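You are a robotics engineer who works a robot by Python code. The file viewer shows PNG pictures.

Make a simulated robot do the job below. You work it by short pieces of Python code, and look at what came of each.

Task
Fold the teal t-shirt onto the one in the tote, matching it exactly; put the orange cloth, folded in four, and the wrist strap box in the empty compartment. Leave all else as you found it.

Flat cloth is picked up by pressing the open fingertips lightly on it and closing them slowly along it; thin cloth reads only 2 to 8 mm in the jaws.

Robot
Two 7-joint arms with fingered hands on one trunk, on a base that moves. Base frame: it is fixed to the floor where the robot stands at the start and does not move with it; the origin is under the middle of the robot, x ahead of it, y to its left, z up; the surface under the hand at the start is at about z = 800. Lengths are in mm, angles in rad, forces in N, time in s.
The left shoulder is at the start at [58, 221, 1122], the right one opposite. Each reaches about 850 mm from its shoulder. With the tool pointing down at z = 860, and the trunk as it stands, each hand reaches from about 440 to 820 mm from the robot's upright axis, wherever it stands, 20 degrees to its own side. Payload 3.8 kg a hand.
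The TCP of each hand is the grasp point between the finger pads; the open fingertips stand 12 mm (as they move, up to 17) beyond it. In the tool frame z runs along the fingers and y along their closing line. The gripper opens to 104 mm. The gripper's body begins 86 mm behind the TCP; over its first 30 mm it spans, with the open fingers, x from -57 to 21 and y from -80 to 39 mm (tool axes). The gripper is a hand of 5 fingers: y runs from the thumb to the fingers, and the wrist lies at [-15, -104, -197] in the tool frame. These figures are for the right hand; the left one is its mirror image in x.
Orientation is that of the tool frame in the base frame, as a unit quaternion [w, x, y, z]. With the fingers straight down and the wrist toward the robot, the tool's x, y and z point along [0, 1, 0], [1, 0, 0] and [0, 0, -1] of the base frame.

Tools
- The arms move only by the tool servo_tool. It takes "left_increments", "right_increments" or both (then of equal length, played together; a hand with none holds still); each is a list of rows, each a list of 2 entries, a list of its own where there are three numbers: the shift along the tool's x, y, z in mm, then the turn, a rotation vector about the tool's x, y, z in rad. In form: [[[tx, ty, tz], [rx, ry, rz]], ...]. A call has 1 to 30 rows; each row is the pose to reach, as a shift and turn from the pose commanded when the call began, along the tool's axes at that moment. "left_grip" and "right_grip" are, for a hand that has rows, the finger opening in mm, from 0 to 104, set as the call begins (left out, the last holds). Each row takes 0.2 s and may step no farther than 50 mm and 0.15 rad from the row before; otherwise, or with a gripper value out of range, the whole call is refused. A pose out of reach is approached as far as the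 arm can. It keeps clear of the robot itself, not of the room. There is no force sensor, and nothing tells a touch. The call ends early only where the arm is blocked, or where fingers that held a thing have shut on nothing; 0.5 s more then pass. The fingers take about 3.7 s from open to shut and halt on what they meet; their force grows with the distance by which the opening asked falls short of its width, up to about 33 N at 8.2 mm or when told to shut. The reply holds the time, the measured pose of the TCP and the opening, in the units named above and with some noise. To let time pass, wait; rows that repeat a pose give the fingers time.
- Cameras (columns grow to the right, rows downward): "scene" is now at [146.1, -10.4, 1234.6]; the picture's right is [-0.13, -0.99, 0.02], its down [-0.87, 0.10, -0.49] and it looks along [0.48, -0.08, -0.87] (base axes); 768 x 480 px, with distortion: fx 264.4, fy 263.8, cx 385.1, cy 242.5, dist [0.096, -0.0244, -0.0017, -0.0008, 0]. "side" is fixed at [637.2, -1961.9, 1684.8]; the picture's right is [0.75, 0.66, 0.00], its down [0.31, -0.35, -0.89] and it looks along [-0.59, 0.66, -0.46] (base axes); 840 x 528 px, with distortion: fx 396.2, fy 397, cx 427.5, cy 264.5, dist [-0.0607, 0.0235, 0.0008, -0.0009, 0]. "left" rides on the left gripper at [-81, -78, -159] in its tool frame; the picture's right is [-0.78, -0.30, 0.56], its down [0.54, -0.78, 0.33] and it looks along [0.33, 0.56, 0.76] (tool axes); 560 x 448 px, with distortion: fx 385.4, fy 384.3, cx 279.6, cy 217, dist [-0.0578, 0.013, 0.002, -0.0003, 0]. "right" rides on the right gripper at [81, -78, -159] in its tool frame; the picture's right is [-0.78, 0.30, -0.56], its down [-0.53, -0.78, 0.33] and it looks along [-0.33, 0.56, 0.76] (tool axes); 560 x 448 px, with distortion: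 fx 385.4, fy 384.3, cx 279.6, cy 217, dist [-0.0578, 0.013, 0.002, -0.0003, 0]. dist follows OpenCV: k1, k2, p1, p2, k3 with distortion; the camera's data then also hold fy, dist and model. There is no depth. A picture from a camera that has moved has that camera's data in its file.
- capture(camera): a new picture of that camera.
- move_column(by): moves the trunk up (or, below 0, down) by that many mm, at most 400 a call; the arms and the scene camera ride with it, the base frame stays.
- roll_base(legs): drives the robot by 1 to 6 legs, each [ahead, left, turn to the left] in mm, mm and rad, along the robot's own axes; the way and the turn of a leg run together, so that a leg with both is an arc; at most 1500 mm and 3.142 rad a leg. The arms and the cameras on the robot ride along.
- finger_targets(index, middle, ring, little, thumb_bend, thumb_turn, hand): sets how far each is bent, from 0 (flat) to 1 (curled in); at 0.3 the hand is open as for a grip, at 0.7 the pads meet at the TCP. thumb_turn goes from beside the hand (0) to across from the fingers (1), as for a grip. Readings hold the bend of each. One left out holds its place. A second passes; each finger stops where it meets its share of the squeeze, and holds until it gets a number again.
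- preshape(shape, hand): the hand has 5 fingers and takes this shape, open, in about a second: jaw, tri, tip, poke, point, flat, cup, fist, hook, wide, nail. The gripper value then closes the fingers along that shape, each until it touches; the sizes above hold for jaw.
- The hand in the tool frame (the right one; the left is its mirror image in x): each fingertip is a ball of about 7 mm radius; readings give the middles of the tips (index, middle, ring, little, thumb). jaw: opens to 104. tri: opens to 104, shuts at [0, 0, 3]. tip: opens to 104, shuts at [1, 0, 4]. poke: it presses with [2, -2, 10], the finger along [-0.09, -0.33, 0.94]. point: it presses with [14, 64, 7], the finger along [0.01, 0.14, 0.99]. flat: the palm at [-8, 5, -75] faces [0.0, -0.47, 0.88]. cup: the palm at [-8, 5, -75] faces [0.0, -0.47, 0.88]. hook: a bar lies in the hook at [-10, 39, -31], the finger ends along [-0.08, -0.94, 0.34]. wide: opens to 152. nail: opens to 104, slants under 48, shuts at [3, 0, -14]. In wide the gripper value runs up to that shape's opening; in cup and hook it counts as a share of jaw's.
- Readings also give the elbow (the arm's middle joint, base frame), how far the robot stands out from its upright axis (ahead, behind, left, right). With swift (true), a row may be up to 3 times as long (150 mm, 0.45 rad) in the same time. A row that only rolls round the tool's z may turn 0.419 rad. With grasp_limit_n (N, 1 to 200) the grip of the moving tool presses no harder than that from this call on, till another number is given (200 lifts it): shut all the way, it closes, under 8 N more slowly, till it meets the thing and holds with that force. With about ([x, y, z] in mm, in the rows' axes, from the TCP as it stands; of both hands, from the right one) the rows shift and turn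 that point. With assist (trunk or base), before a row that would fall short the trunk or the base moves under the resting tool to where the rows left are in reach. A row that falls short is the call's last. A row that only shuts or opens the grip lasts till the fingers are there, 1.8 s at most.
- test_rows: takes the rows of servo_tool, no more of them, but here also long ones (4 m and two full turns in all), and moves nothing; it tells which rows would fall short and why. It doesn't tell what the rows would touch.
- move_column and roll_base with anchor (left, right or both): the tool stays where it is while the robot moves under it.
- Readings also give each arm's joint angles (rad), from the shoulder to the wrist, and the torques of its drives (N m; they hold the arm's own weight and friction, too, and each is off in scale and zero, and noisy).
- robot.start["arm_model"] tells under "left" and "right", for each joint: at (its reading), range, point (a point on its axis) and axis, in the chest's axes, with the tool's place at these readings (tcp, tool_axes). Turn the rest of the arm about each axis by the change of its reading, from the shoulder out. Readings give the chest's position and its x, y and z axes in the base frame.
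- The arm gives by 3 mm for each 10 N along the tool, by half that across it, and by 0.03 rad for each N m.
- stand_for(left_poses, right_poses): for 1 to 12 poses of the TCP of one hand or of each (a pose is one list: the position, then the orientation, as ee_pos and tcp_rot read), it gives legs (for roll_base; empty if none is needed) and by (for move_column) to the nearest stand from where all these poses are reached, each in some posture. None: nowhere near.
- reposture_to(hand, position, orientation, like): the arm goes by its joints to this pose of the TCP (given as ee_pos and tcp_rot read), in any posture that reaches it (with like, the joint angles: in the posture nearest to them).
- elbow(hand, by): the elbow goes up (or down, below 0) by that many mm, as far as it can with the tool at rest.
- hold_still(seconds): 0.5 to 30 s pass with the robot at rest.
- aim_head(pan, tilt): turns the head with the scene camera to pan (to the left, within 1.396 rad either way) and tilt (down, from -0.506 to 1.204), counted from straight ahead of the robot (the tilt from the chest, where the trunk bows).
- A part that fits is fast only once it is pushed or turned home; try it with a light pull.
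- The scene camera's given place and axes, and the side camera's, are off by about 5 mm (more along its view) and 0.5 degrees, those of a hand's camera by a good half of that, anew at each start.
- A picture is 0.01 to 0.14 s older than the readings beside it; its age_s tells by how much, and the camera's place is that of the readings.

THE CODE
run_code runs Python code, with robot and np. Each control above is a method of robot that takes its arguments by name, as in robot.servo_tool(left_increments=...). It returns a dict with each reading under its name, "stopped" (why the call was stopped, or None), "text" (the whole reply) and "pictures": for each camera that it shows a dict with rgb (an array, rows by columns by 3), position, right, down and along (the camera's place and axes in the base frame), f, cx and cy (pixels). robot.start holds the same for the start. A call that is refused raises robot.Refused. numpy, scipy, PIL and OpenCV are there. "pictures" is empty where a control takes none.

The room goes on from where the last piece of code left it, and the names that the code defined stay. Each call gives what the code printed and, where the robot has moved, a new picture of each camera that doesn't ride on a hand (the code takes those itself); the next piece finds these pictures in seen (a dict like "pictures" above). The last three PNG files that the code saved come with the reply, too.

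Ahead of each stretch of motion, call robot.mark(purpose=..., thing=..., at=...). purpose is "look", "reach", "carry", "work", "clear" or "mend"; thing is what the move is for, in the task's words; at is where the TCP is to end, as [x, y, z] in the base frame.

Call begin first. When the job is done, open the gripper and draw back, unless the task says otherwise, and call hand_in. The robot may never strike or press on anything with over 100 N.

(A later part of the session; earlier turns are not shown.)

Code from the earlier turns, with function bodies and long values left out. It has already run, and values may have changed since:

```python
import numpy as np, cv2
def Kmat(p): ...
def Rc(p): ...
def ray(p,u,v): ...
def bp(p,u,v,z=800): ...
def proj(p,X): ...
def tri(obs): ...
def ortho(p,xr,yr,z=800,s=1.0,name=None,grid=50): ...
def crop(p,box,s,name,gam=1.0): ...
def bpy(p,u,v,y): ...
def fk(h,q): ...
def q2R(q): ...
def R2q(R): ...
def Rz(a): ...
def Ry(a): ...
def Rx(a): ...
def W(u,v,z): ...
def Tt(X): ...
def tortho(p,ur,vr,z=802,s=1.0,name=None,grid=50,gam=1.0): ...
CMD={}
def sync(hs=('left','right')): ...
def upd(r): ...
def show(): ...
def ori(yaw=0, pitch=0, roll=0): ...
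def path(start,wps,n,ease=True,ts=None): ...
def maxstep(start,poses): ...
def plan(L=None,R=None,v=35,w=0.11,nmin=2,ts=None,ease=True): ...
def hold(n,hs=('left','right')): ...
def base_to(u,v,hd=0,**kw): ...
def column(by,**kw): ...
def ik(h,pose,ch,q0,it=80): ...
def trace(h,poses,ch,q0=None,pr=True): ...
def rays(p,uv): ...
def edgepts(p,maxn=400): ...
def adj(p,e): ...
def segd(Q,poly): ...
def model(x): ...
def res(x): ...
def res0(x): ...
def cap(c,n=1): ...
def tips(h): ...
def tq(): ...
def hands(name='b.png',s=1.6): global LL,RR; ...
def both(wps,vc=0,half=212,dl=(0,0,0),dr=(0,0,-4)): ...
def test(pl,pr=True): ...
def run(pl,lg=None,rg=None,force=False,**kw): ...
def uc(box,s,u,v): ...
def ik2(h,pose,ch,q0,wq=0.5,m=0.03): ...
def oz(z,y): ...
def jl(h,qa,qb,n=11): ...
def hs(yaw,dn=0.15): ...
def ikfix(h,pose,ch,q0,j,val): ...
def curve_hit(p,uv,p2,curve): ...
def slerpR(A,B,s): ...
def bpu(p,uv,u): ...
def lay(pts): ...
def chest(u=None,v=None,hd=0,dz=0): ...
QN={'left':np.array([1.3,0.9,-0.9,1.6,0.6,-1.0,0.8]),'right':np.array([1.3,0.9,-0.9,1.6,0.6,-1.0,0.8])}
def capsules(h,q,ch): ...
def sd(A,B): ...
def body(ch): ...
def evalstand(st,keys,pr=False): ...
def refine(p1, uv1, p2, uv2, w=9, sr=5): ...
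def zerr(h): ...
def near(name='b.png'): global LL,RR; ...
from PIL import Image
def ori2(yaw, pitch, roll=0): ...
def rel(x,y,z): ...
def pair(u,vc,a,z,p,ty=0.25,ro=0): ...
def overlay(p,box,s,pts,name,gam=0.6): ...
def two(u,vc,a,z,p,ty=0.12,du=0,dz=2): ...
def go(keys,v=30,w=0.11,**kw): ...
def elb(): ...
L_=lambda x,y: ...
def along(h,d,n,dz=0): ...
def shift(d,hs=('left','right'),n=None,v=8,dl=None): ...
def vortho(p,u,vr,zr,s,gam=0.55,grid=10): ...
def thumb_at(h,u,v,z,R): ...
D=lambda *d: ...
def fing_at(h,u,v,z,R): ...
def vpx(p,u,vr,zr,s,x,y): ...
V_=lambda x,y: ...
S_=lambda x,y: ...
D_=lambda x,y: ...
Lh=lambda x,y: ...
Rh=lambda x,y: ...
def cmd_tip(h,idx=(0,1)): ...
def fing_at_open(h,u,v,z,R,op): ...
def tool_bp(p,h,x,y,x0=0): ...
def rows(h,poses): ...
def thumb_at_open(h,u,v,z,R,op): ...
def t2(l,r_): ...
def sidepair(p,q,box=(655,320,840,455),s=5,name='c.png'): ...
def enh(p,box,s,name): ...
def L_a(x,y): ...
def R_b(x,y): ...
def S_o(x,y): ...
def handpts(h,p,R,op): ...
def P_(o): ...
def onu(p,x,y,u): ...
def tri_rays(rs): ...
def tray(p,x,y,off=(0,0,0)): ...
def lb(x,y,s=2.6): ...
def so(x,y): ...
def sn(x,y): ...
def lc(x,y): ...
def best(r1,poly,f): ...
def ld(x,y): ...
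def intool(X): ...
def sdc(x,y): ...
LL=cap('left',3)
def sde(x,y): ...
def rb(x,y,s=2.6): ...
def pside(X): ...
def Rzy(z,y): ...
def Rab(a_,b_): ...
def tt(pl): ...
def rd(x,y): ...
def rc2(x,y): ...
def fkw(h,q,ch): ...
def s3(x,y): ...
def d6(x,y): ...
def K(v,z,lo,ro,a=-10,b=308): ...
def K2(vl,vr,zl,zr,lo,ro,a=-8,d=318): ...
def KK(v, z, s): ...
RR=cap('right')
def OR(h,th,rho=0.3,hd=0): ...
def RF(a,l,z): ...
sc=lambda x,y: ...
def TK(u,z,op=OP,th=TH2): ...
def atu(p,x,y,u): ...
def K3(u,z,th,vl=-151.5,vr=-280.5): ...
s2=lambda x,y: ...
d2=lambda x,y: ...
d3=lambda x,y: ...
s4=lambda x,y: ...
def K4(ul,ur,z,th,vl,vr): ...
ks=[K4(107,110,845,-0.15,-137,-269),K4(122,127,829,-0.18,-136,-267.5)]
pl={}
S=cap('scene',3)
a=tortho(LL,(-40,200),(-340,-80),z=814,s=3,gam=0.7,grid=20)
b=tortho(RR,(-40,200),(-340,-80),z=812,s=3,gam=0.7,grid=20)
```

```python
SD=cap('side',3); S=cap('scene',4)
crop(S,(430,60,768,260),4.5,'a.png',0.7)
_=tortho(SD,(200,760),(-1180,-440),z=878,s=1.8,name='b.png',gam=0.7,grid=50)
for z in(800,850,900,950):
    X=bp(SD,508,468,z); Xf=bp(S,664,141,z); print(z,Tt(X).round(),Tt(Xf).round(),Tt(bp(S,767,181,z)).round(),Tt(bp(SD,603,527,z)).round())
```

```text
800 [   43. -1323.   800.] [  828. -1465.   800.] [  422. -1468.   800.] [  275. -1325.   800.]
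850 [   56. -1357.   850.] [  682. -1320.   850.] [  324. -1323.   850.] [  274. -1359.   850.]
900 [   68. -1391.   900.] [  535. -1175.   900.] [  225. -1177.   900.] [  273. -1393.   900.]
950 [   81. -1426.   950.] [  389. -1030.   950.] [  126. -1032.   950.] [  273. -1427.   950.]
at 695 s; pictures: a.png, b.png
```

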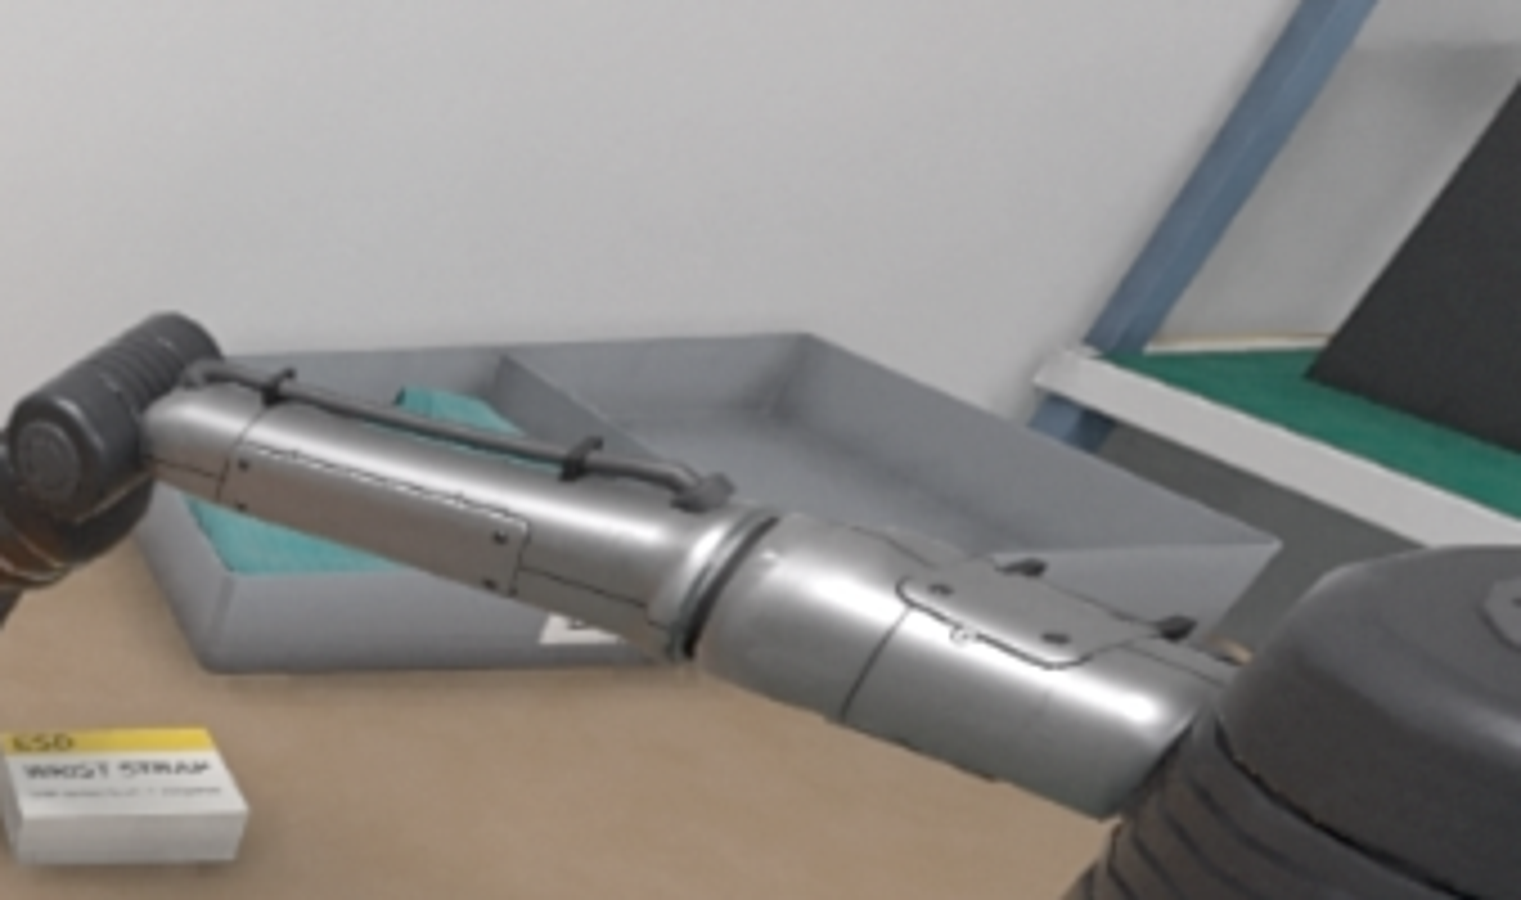

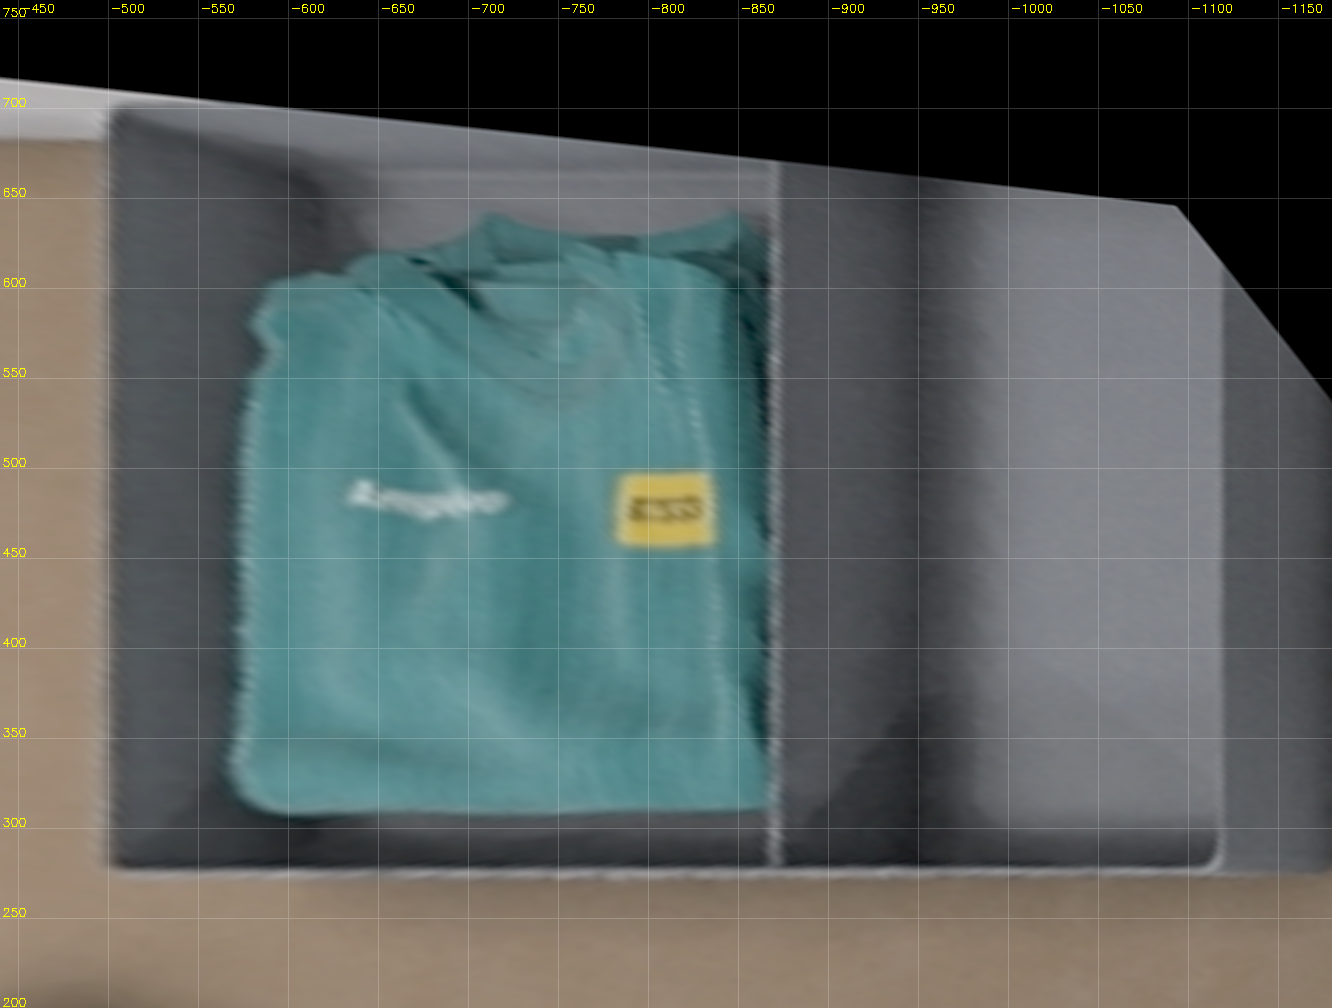

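```python
VC=-990
wait=lambda st:(W(st[0]+440,st[1]-370,960),ori2(0,0,0))
def keysT(st,ub=600,thb=0.0):
    w=wait(st)
    kl=[(W(540,VC,1070),OR('left',0.55)),(W(540,VC,965),OR('left',0.5)),(W(440,VC,900),OR('left',0.3)),(W(358,VC,828),OR('left',0.1))]
    ks=[{'left':k,'right':w} for k in kl]
    rest=(W(200,-760,980),OR('left',0.3))
    ks+=[{'left':rest,'right':(W(ub,VC,z),ori2(0,thb,0))} for z in(930,826)]
    return ks
for st in[(-212,-800,0,-40),(-212,-800,0,-90),(-212,-800,0,-140),(-212,-850,0,-90),(-212,-880,0,-90),(-212,-850,0,-130)]:
    print(st,[round(evalstand(st,keysT(st,600,t))) for t in(0,0.1)])
st=(-212,-850,0,-90); evalstand(st,keysT(st),True); ch=chest(*st)
for k in keysT(st):
    print([(Tt(ik2(h,k[h],ch,QN[h],wq=2)[2][3]).round().tolist()) for h in k])
```

```text
(-212, -800, 0, -40) [-29, -29]
(-212, -800, 0, -90) [-24, -24]
(-212, -800, 0, -140) [-8, -8]
(-212, -850, 0, -90) [-37, -37]
(-212, -880, 0, -90) [-41, -41]
(-212, -850, 0, -130) [-24, -24]
[('left', [1.89, -0.1, -0.99, 1.0, 0.41, -1.1, 1.02], 0, 145, 175), ('right', [1.64, 1.83, -0.86, 2.25, 1.62, -1.32, 0.49], 0, 215, 191)] 217
[('left', [1.69, -0.04, -1.05, 1.11, 0.31, -1.06, 1.11], 0, 180, 116), ('right', [1.64, 1.83, -0.86, 2.25, 1.62, -1.31, 0.49], 0, 215, 191)] 204
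[('left', [1.53, 0.06, -1.07, 1.5, 0.36, -1.36, 1.22], 0, 175, 69), ('right', [1.64, 1.83, -0.86, 2.25, 1.62, -1.31, 0.49], 0, 215, 191)] 165
[('left', [1.38, 0.11, -1.11, 1.7, 0.42, -1.51, 1.33], 0, 167, 28), ('right', [1.64, 1.83, -0.86, 2.25, 1.62, -1.31, 0.49], 0, 215, 191)] 155
[('left', [1.47, 0.67, -0.55, 2.48, 1.04, -1.98, 1.3], 37, 21, 84), ('right', [2.0, 0.02, -1.08, 0.27, 0.97, -1.18, 0.24], 1, 160, 206)] 200
[('left', [1.47, 0.67, -0.55, 2.48, 1.04, -1.98, 1.3], 37, 21, 84), ('right', [1.76, 0.13, -1.01, 0.54, 0.82, -1.11, 0.36], 0, 209, 135)] 232
[[174.0, -682.0, 1030.0], [-160.0, -1359.0, 1046.0]]
[[173.0, -668.0, 969.0], [-160.0, -1359.0, 1046.0]]
[[164.0, -637.0, 923.0], [-160.0, -1359.0, 1046.0]]
[[148.0, -623.0, 882.0], [-160.0, -1359.0, 1046.0]]
[[106.0, -444.0, 956.0], [175.0, -1048.0, 1060.0]]
[[106.0, -444.0, 956.0], [177.0, -1083.0, 986.0]]
at 695 s; pictures: none, as the robot has not moved
```

```python
VP=-204; YW=0.04; OP=64
def TP(u,z,op=OP,th=1.15): return thumb_at_open('right',u,VP,z,ori2(YW,th,0),op)
tl=(W(-134,21,905),ori2(0,0,0))
pl=plan(L=[(W(40,-70,905),OR('left',0,0.2)),(W(-70,-10,908),OR('left',0,0.07)),(W(-120,14,906),OR('left',0,0.01)),(tl[0]+D(1,0,0),tl[1]),tl],
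        R=[(W(40,-255,900),OR('right',0.3,0.2)),(W(-50,-220,880),ori2(YW,0.8,0)),TP(-68,788),TP(-42,764),TP(-9,764)],v=26,ts=[0,100,200,275,310,345])
print(len(pl['left']),tt(pl))
dm=[];zc=[]
for a,c in zip(pl['left'],pl['right']):
    A,ra=handpts('left',*a,104); C,rc=handpts('right',*c,OP); dm.append(round((np.linalg.norm(A[:,None]-C[None],axis=2)-ra[:,None]-rc[None]).min()))
    # distance to the packet's box (u -28..150, z 780..832)
    du=np.maximum(np.maximum(-28-C[:,0],C[:,0]-150),0); dz=np.maximum(np.maximum(778-C[:,2],C[:,2]-830),0); zc.append(round((np.hypot(du,dz)-rc).min()))
print(dm); print(zc)
```

```text
23 ok
[35, 36, 37, 40, 45, 50, 56, 62, 71, 83, 96, 109, 122, 128, 128, 133, 144, 151, 154, 154, 154, 155, 155]
[42, 44, 48, 50, 51, 51, 50, 47, 42, 38, 41, 45, 45, 41, 38, 35, 23, 6, -2, -2, -2, -2, -2]
at 695 s; pictures: scene, side
```

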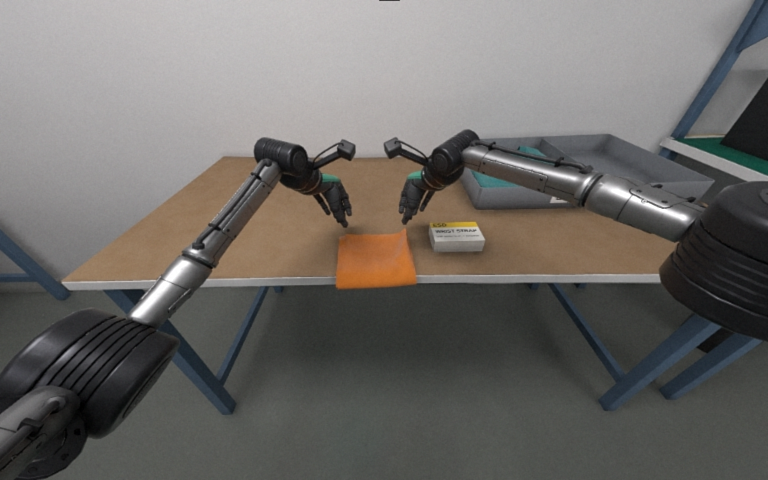

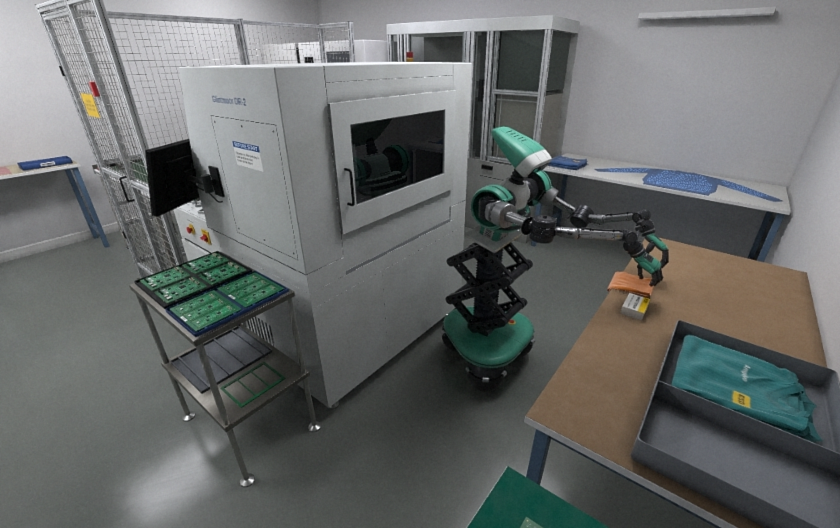

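```python
OP=72
pl=plan(L=[(W(40,-70,905),OR('left',0,0.2)),(W(-70,-10,908),OR('left',0,0.07)),(W(-124,16,906),OR('left',0,0.01)),tl],
        R=[(W(40,-255,902),OR('right',0.3,0.2)),(W(-50,-220,884),ori2(YW,0.8,0)),TP(-70,788,OP),TP(-44,764,OP)],v=26,ts=[0,100,200,275,310])
robot.mark(purpose='reach',thing='orange cloth',at=W(-3,VP,821).round().tolist())
run(pl,lg=104,rg=OP); show(); elb(); print(tips('right'))
RR=cap('right'); crop(RR,(0,0,560,448),2.5,'b.png',0.7); S=cap('scene',3); crop(S,(300,200,480,340),7,'a.png',0.7)
```

```text
left T [-133.8   21.1  904.4] err [ 0.2  0.1 -0.6] rot err 0.003 open 95.8 q [ 0.62  0.98 -0.21  2.34  0.82 -1.66  0.74]
right T [ -28.1 -202.1  804.7] err [ 0.2  1.3 -0.5] rot err 0.004 open 70.7 q [ 1.43  0.29 -2.06  1.65 -0.68 -1.64  2.1 ]
base [-609.8 -216.2] -0.018 t 699.0 trunk [-167.0, 289.0]
elbows [-439.  241.  939.] [-281. -502.  967.]
[[  -6.9 -195.6  841.4]
 [  -5.7 -212.7  842.3]
 [  -9.5 -228.9  843.8]
 [ -19.7 -245.   851.3]
 [ -44.  -203.5  763.6]]
at 702 s; pictures: scene, side, b.png, a.png
```

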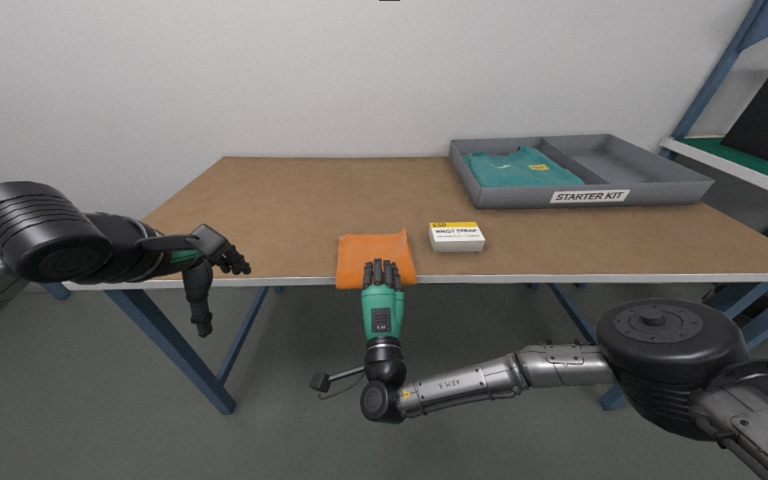

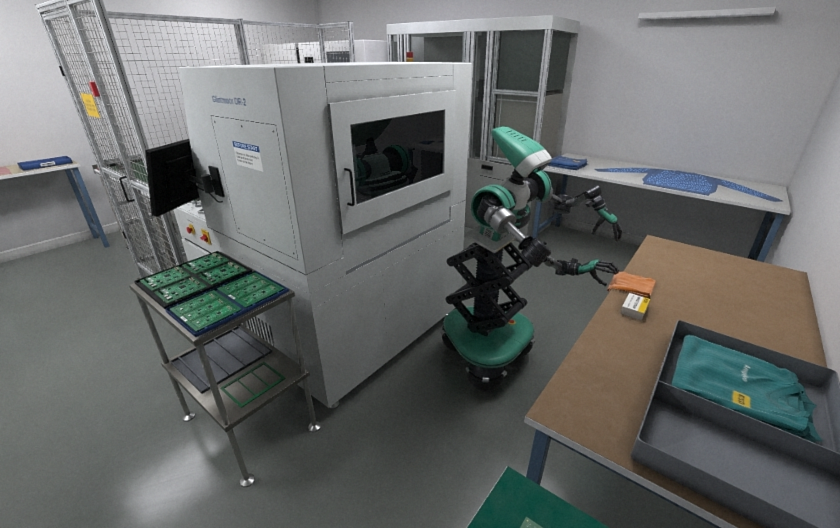

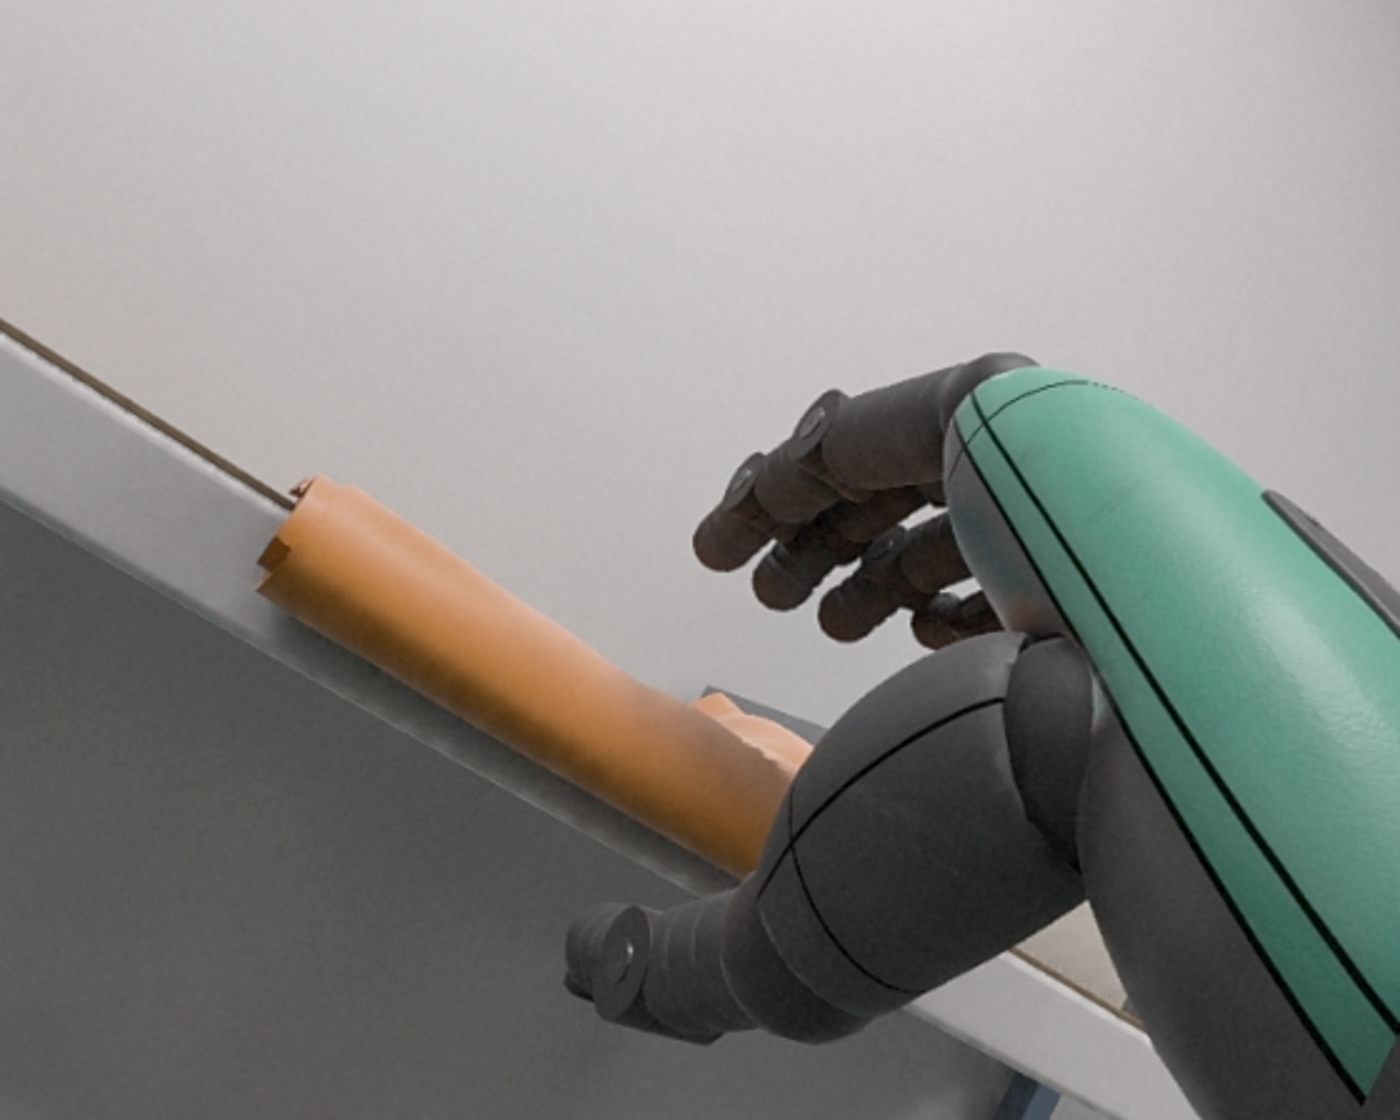

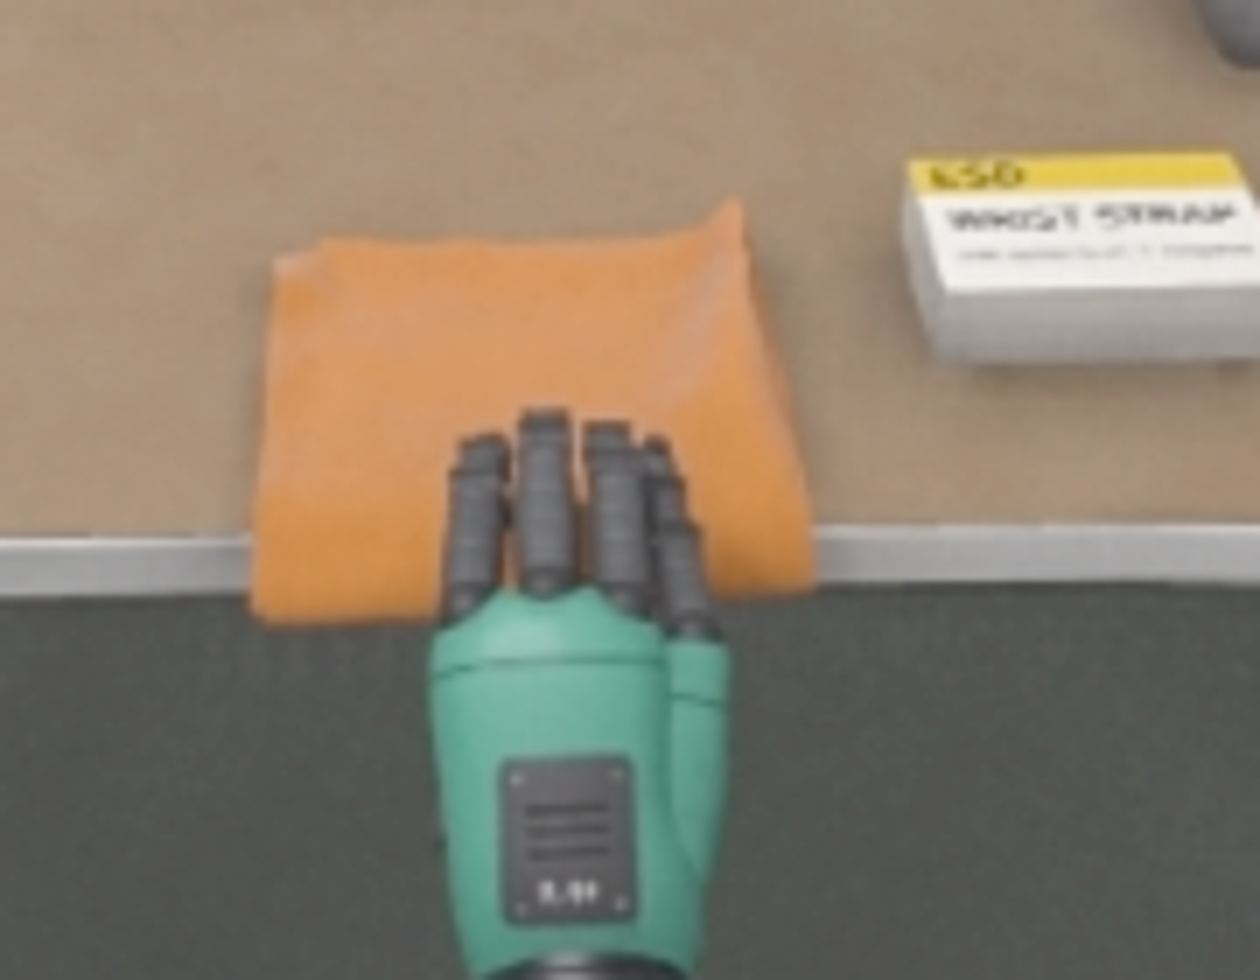

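```python
seq=[(-38,764,72),(-26,764,68),(-14,765,63),(-8,768,57),(-7.5,775,52),(-7.5,783,46),(-7.5,791,41),(-7.5,798,35),(-7.5,804,30),(-7,807,30)]
pl={'right':[TP(u,z,op) for u,z,op in seq]}
run(pl,rg=30); show(); print(tips('right'))
RR=cap('right'); crop(RR,(40,130,440,448),3.2,'b.png',0.7); S=cap('scene',3); crop(S,(300,200,480,340),7,'a.png',0.7)
```

```text
left T [-133.8   21.1  904.4] err [ 0.2  0.1 -0.6] rot err 0.003 open 95.8 q [ 0.62  0.98 -0.22  2.34  0.82 -1.66  0.74]
right T [   0.8 -202.2  829.1] err [0.7 1.5 0.1] rot err 0.004 open 31.4 q [ 1.48  0.3  -2.02  1.63 -0.64 -1.56  2.09]
base [-609.7 -216.3] -0.018 t 706.9 trunk [-167.0, 289.0]
[[  13.5 -196.4  848.9]
 [  13.7 -212.8  847.3]
 [  10.8 -229.9  849.4]
 [   2.3 -244.7  856.6]
 [  -5.8 -202.9  807.1]]
at 710 s; pictures: scene, side, b.png, a.png
```

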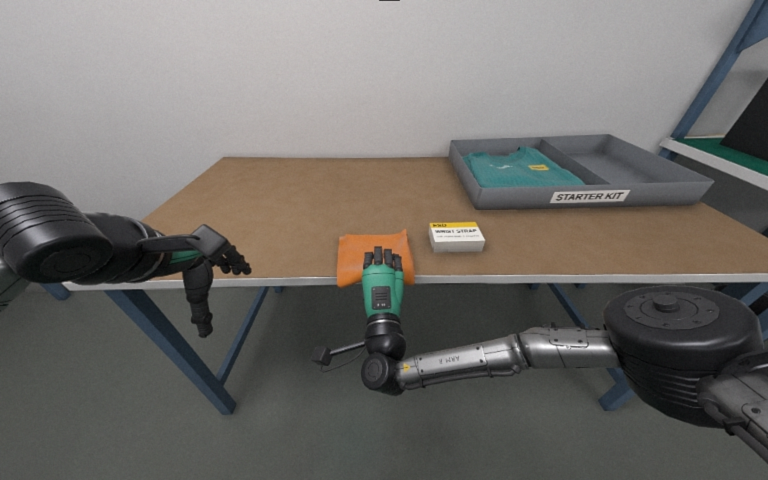

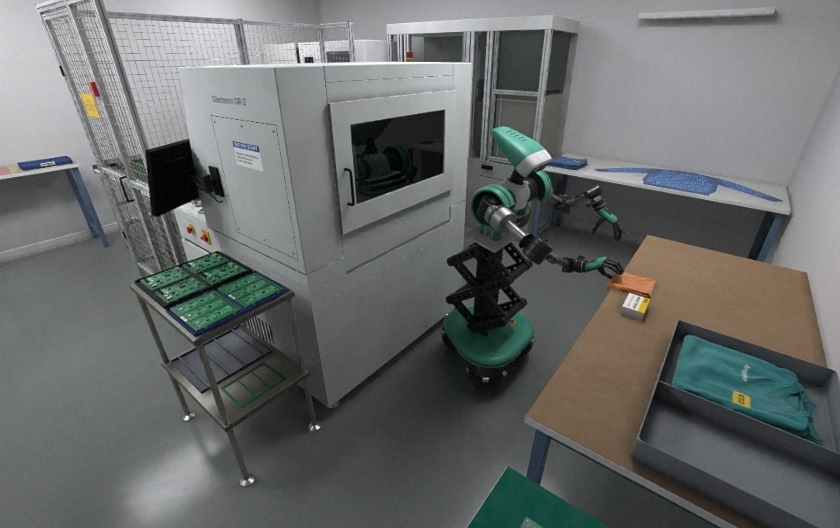

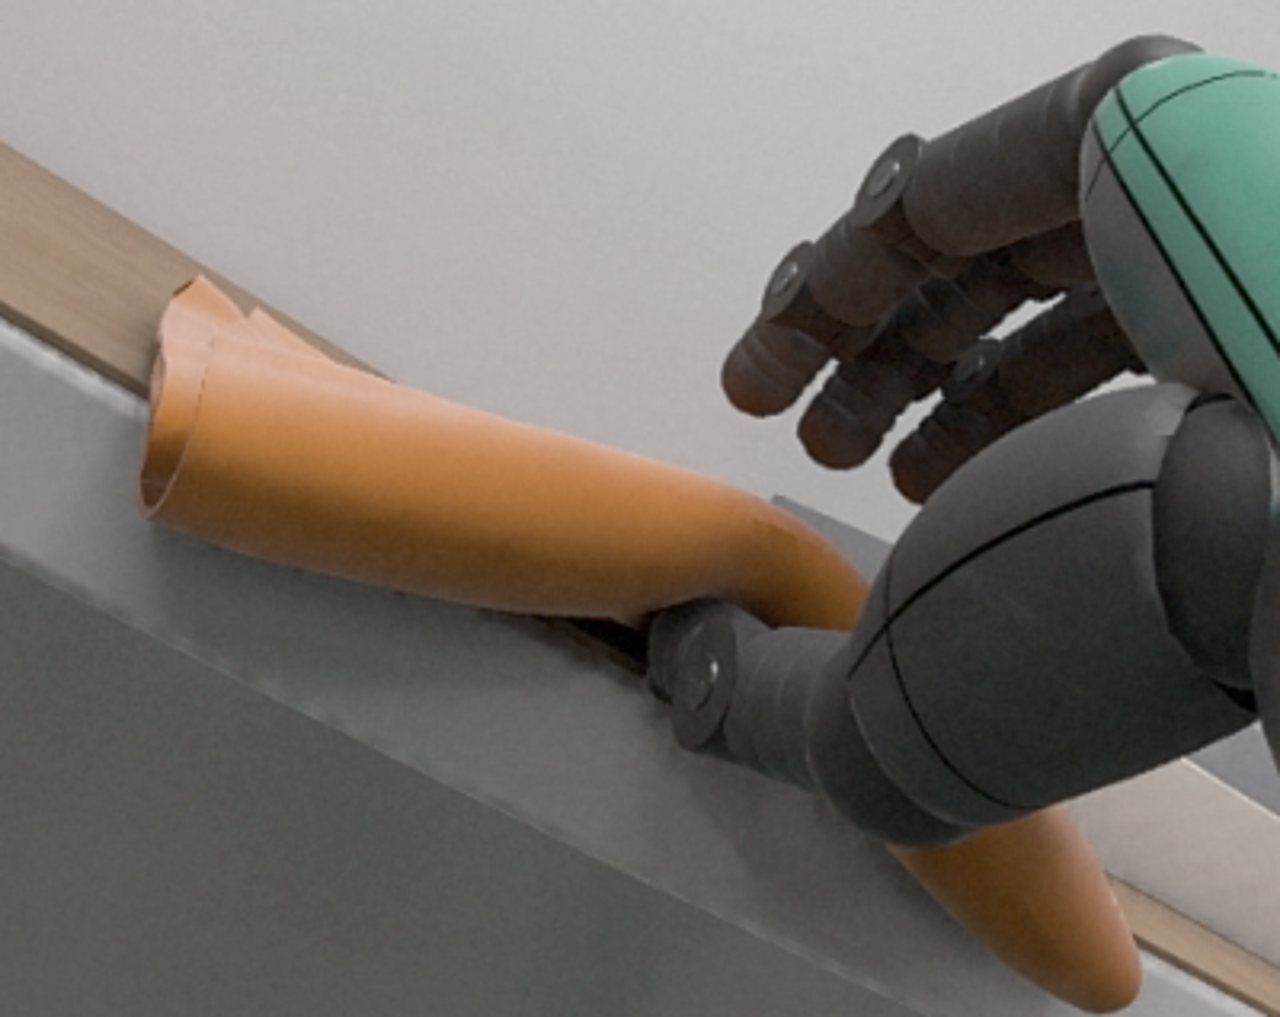

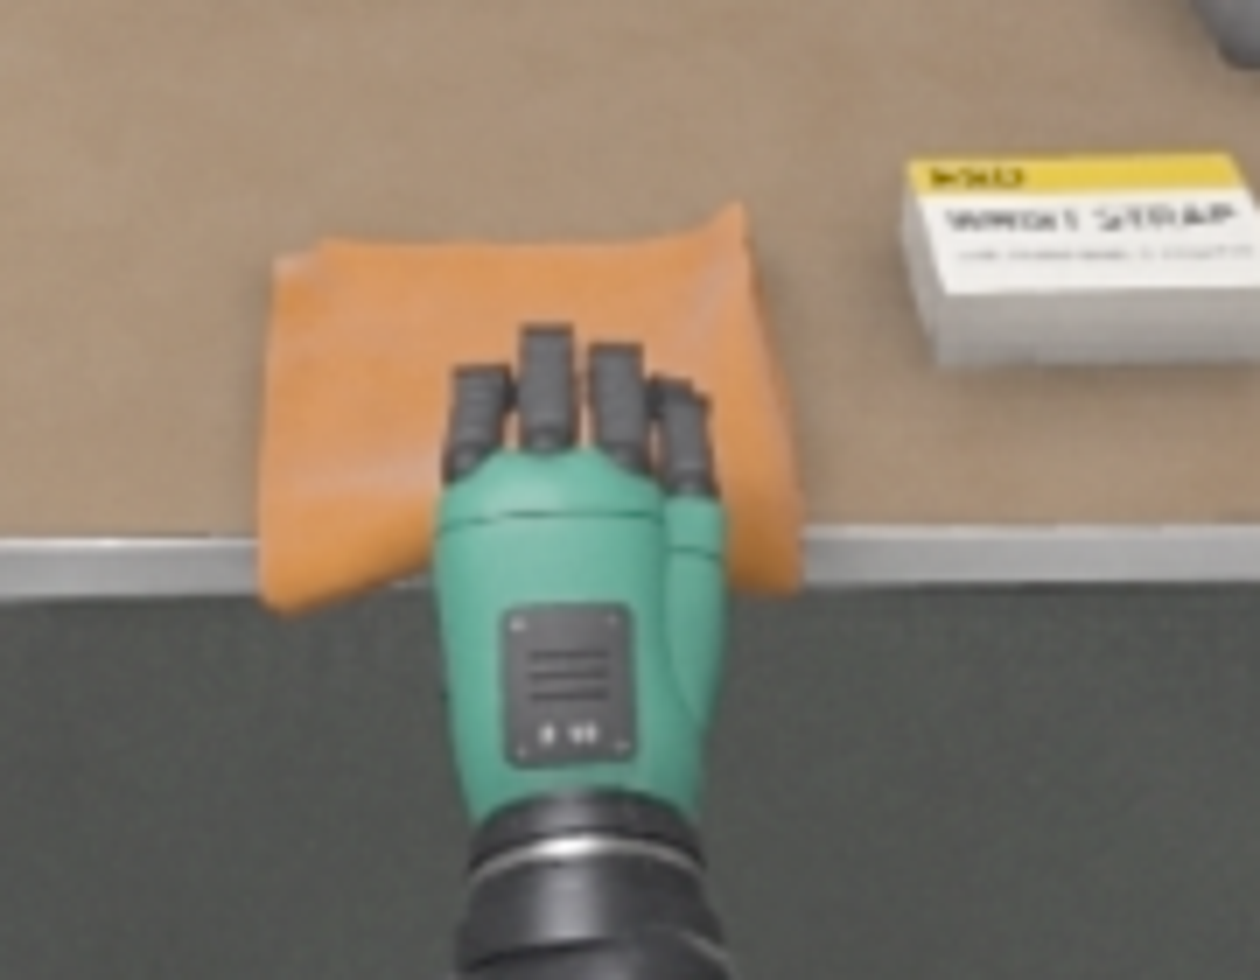

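```python
p,R=CMD['right']
pl={'right':[(p+D(0.5*min(i+1,4),0,-1.1*min(i+1,4)),R) for i in range(8)]}
run(pl,rg=0,grasp_limit_n=20); show(); print(tips('right'))
RR=cap('right'); crop(RR,(40,130,440,448),3.2,'b.png',0.7); S=cap('scene',3); crop(S,(300,200,480,340),7,'a.png',0.7)
```

```text
left T [-133.9   21.1  904.5] err [ 0.1  0.1 -0.5] rot err 0.003 open 95.8 q [ 0.62  0.98 -0.22  2.34  0.82 -1.66  0.74]
right T [   2.4 -202.3  824.5] err [ 0.3  1.4 -0.1] rot err 0.004 open 0.0 q [ 1.47  0.3  -2.02  1.61 -0.64 -1.56  2.1 ]
base [-609.8 -216.2] -0.018 t 714.4 trunk [-167.0, 289.0]
[[   8.3 -194.2  829.2]
 [  11.1 -209.6  827.3]
 [   3.9 -229.9  824.3]
 [  -5.6 -246.5  831.3]
 [   2.7 -200.8  814. ]]
at 717 s; pictures: scene, side, b.png, a.png
```

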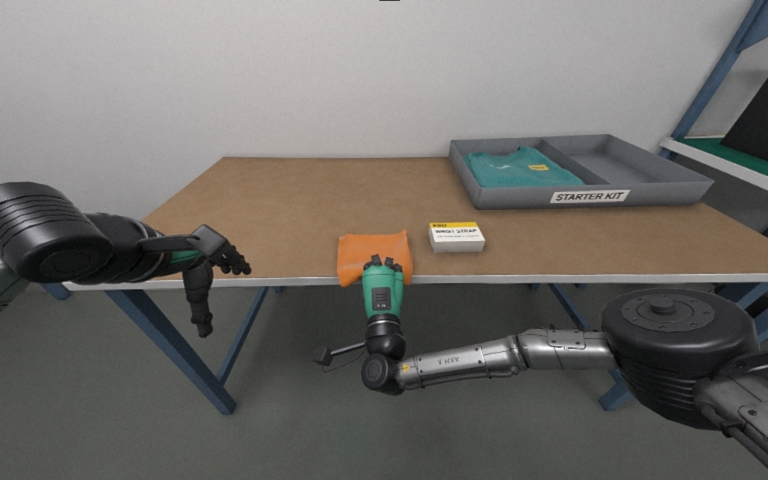

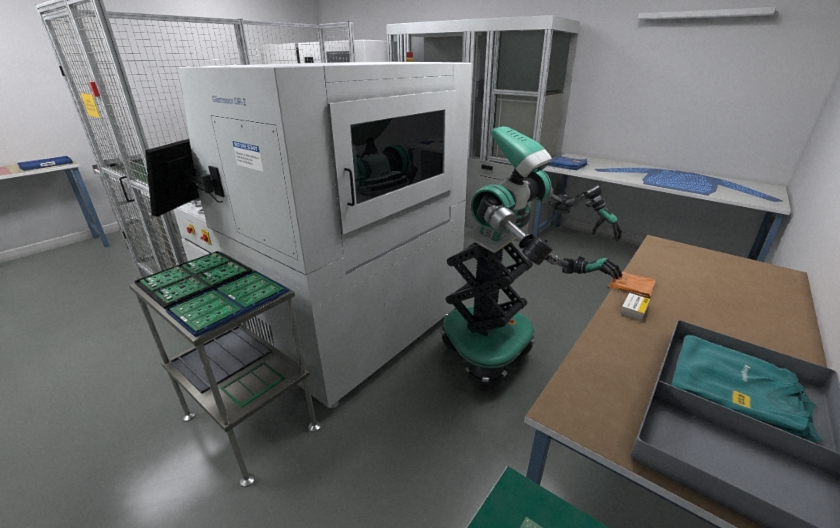

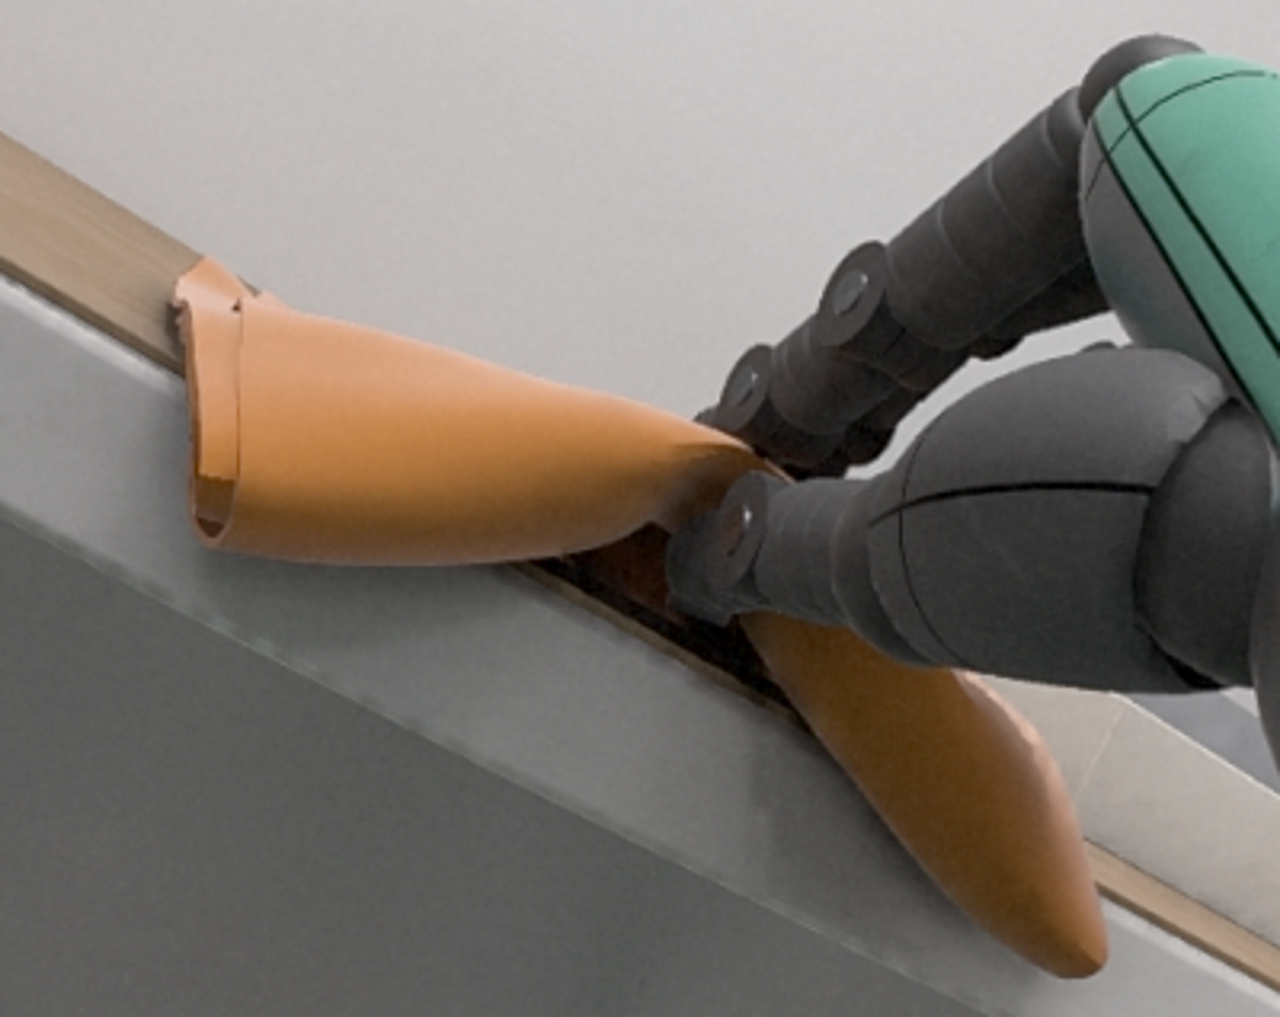

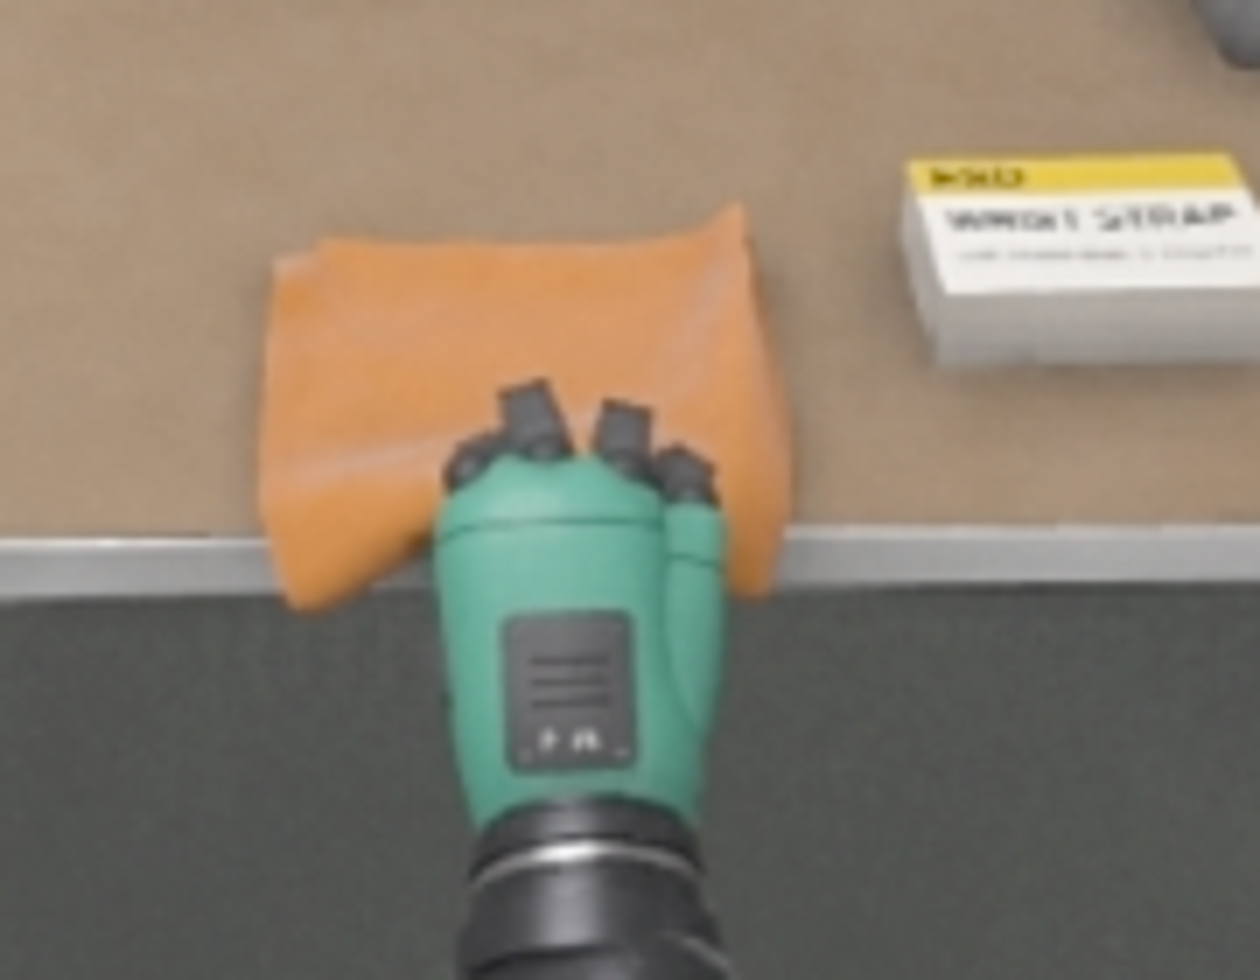

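```python
robot.mark(purpose='carry',thing='orange cloth',at=W(480,-990,826).round().tolist())
pl=plan(R=[(W(10,-204,872),ori2(YW,0.95,0)),(W(45,-206,935),ori2(0.02,0.65,0)),(W(80,-212,1005),ori2(0,0.45,0))],v=18); print(len(pl['right']),tt(pl))
run(pl); show(); elb()
hands('b.png',1.4); S=cap('scene',3); crop(S,(280,100,500,300),6,'a.png',0.7); SD=cap('side',3); crop(SD,(590,210,700,330),9,'c.png',0.7)
```

```text
17 ok
left T [-133.8   21.1  904.4] err [ 0.2  0.1 -0.6] rot err 0.003 open 95.8 q [ 0.63  0.99 -0.22  2.34  0.83 -1.65  0.75]
right T [  80.1 -210.  1004.3] err [ 0.1  2.  -0.7] rot err 0.003 open 0.0 q [ 1.9   0.34 -1.56  1.5   0.63 -1.23  1.31]
base [-609.8 -216.2] -0.018 t 722.4 trunk [-167.0, 289.0]
elbows [-439.  243.  943.] [-261. -512. 1114.]
at 728 s; pictures: scene, side, b.png, a.png, c.png
```

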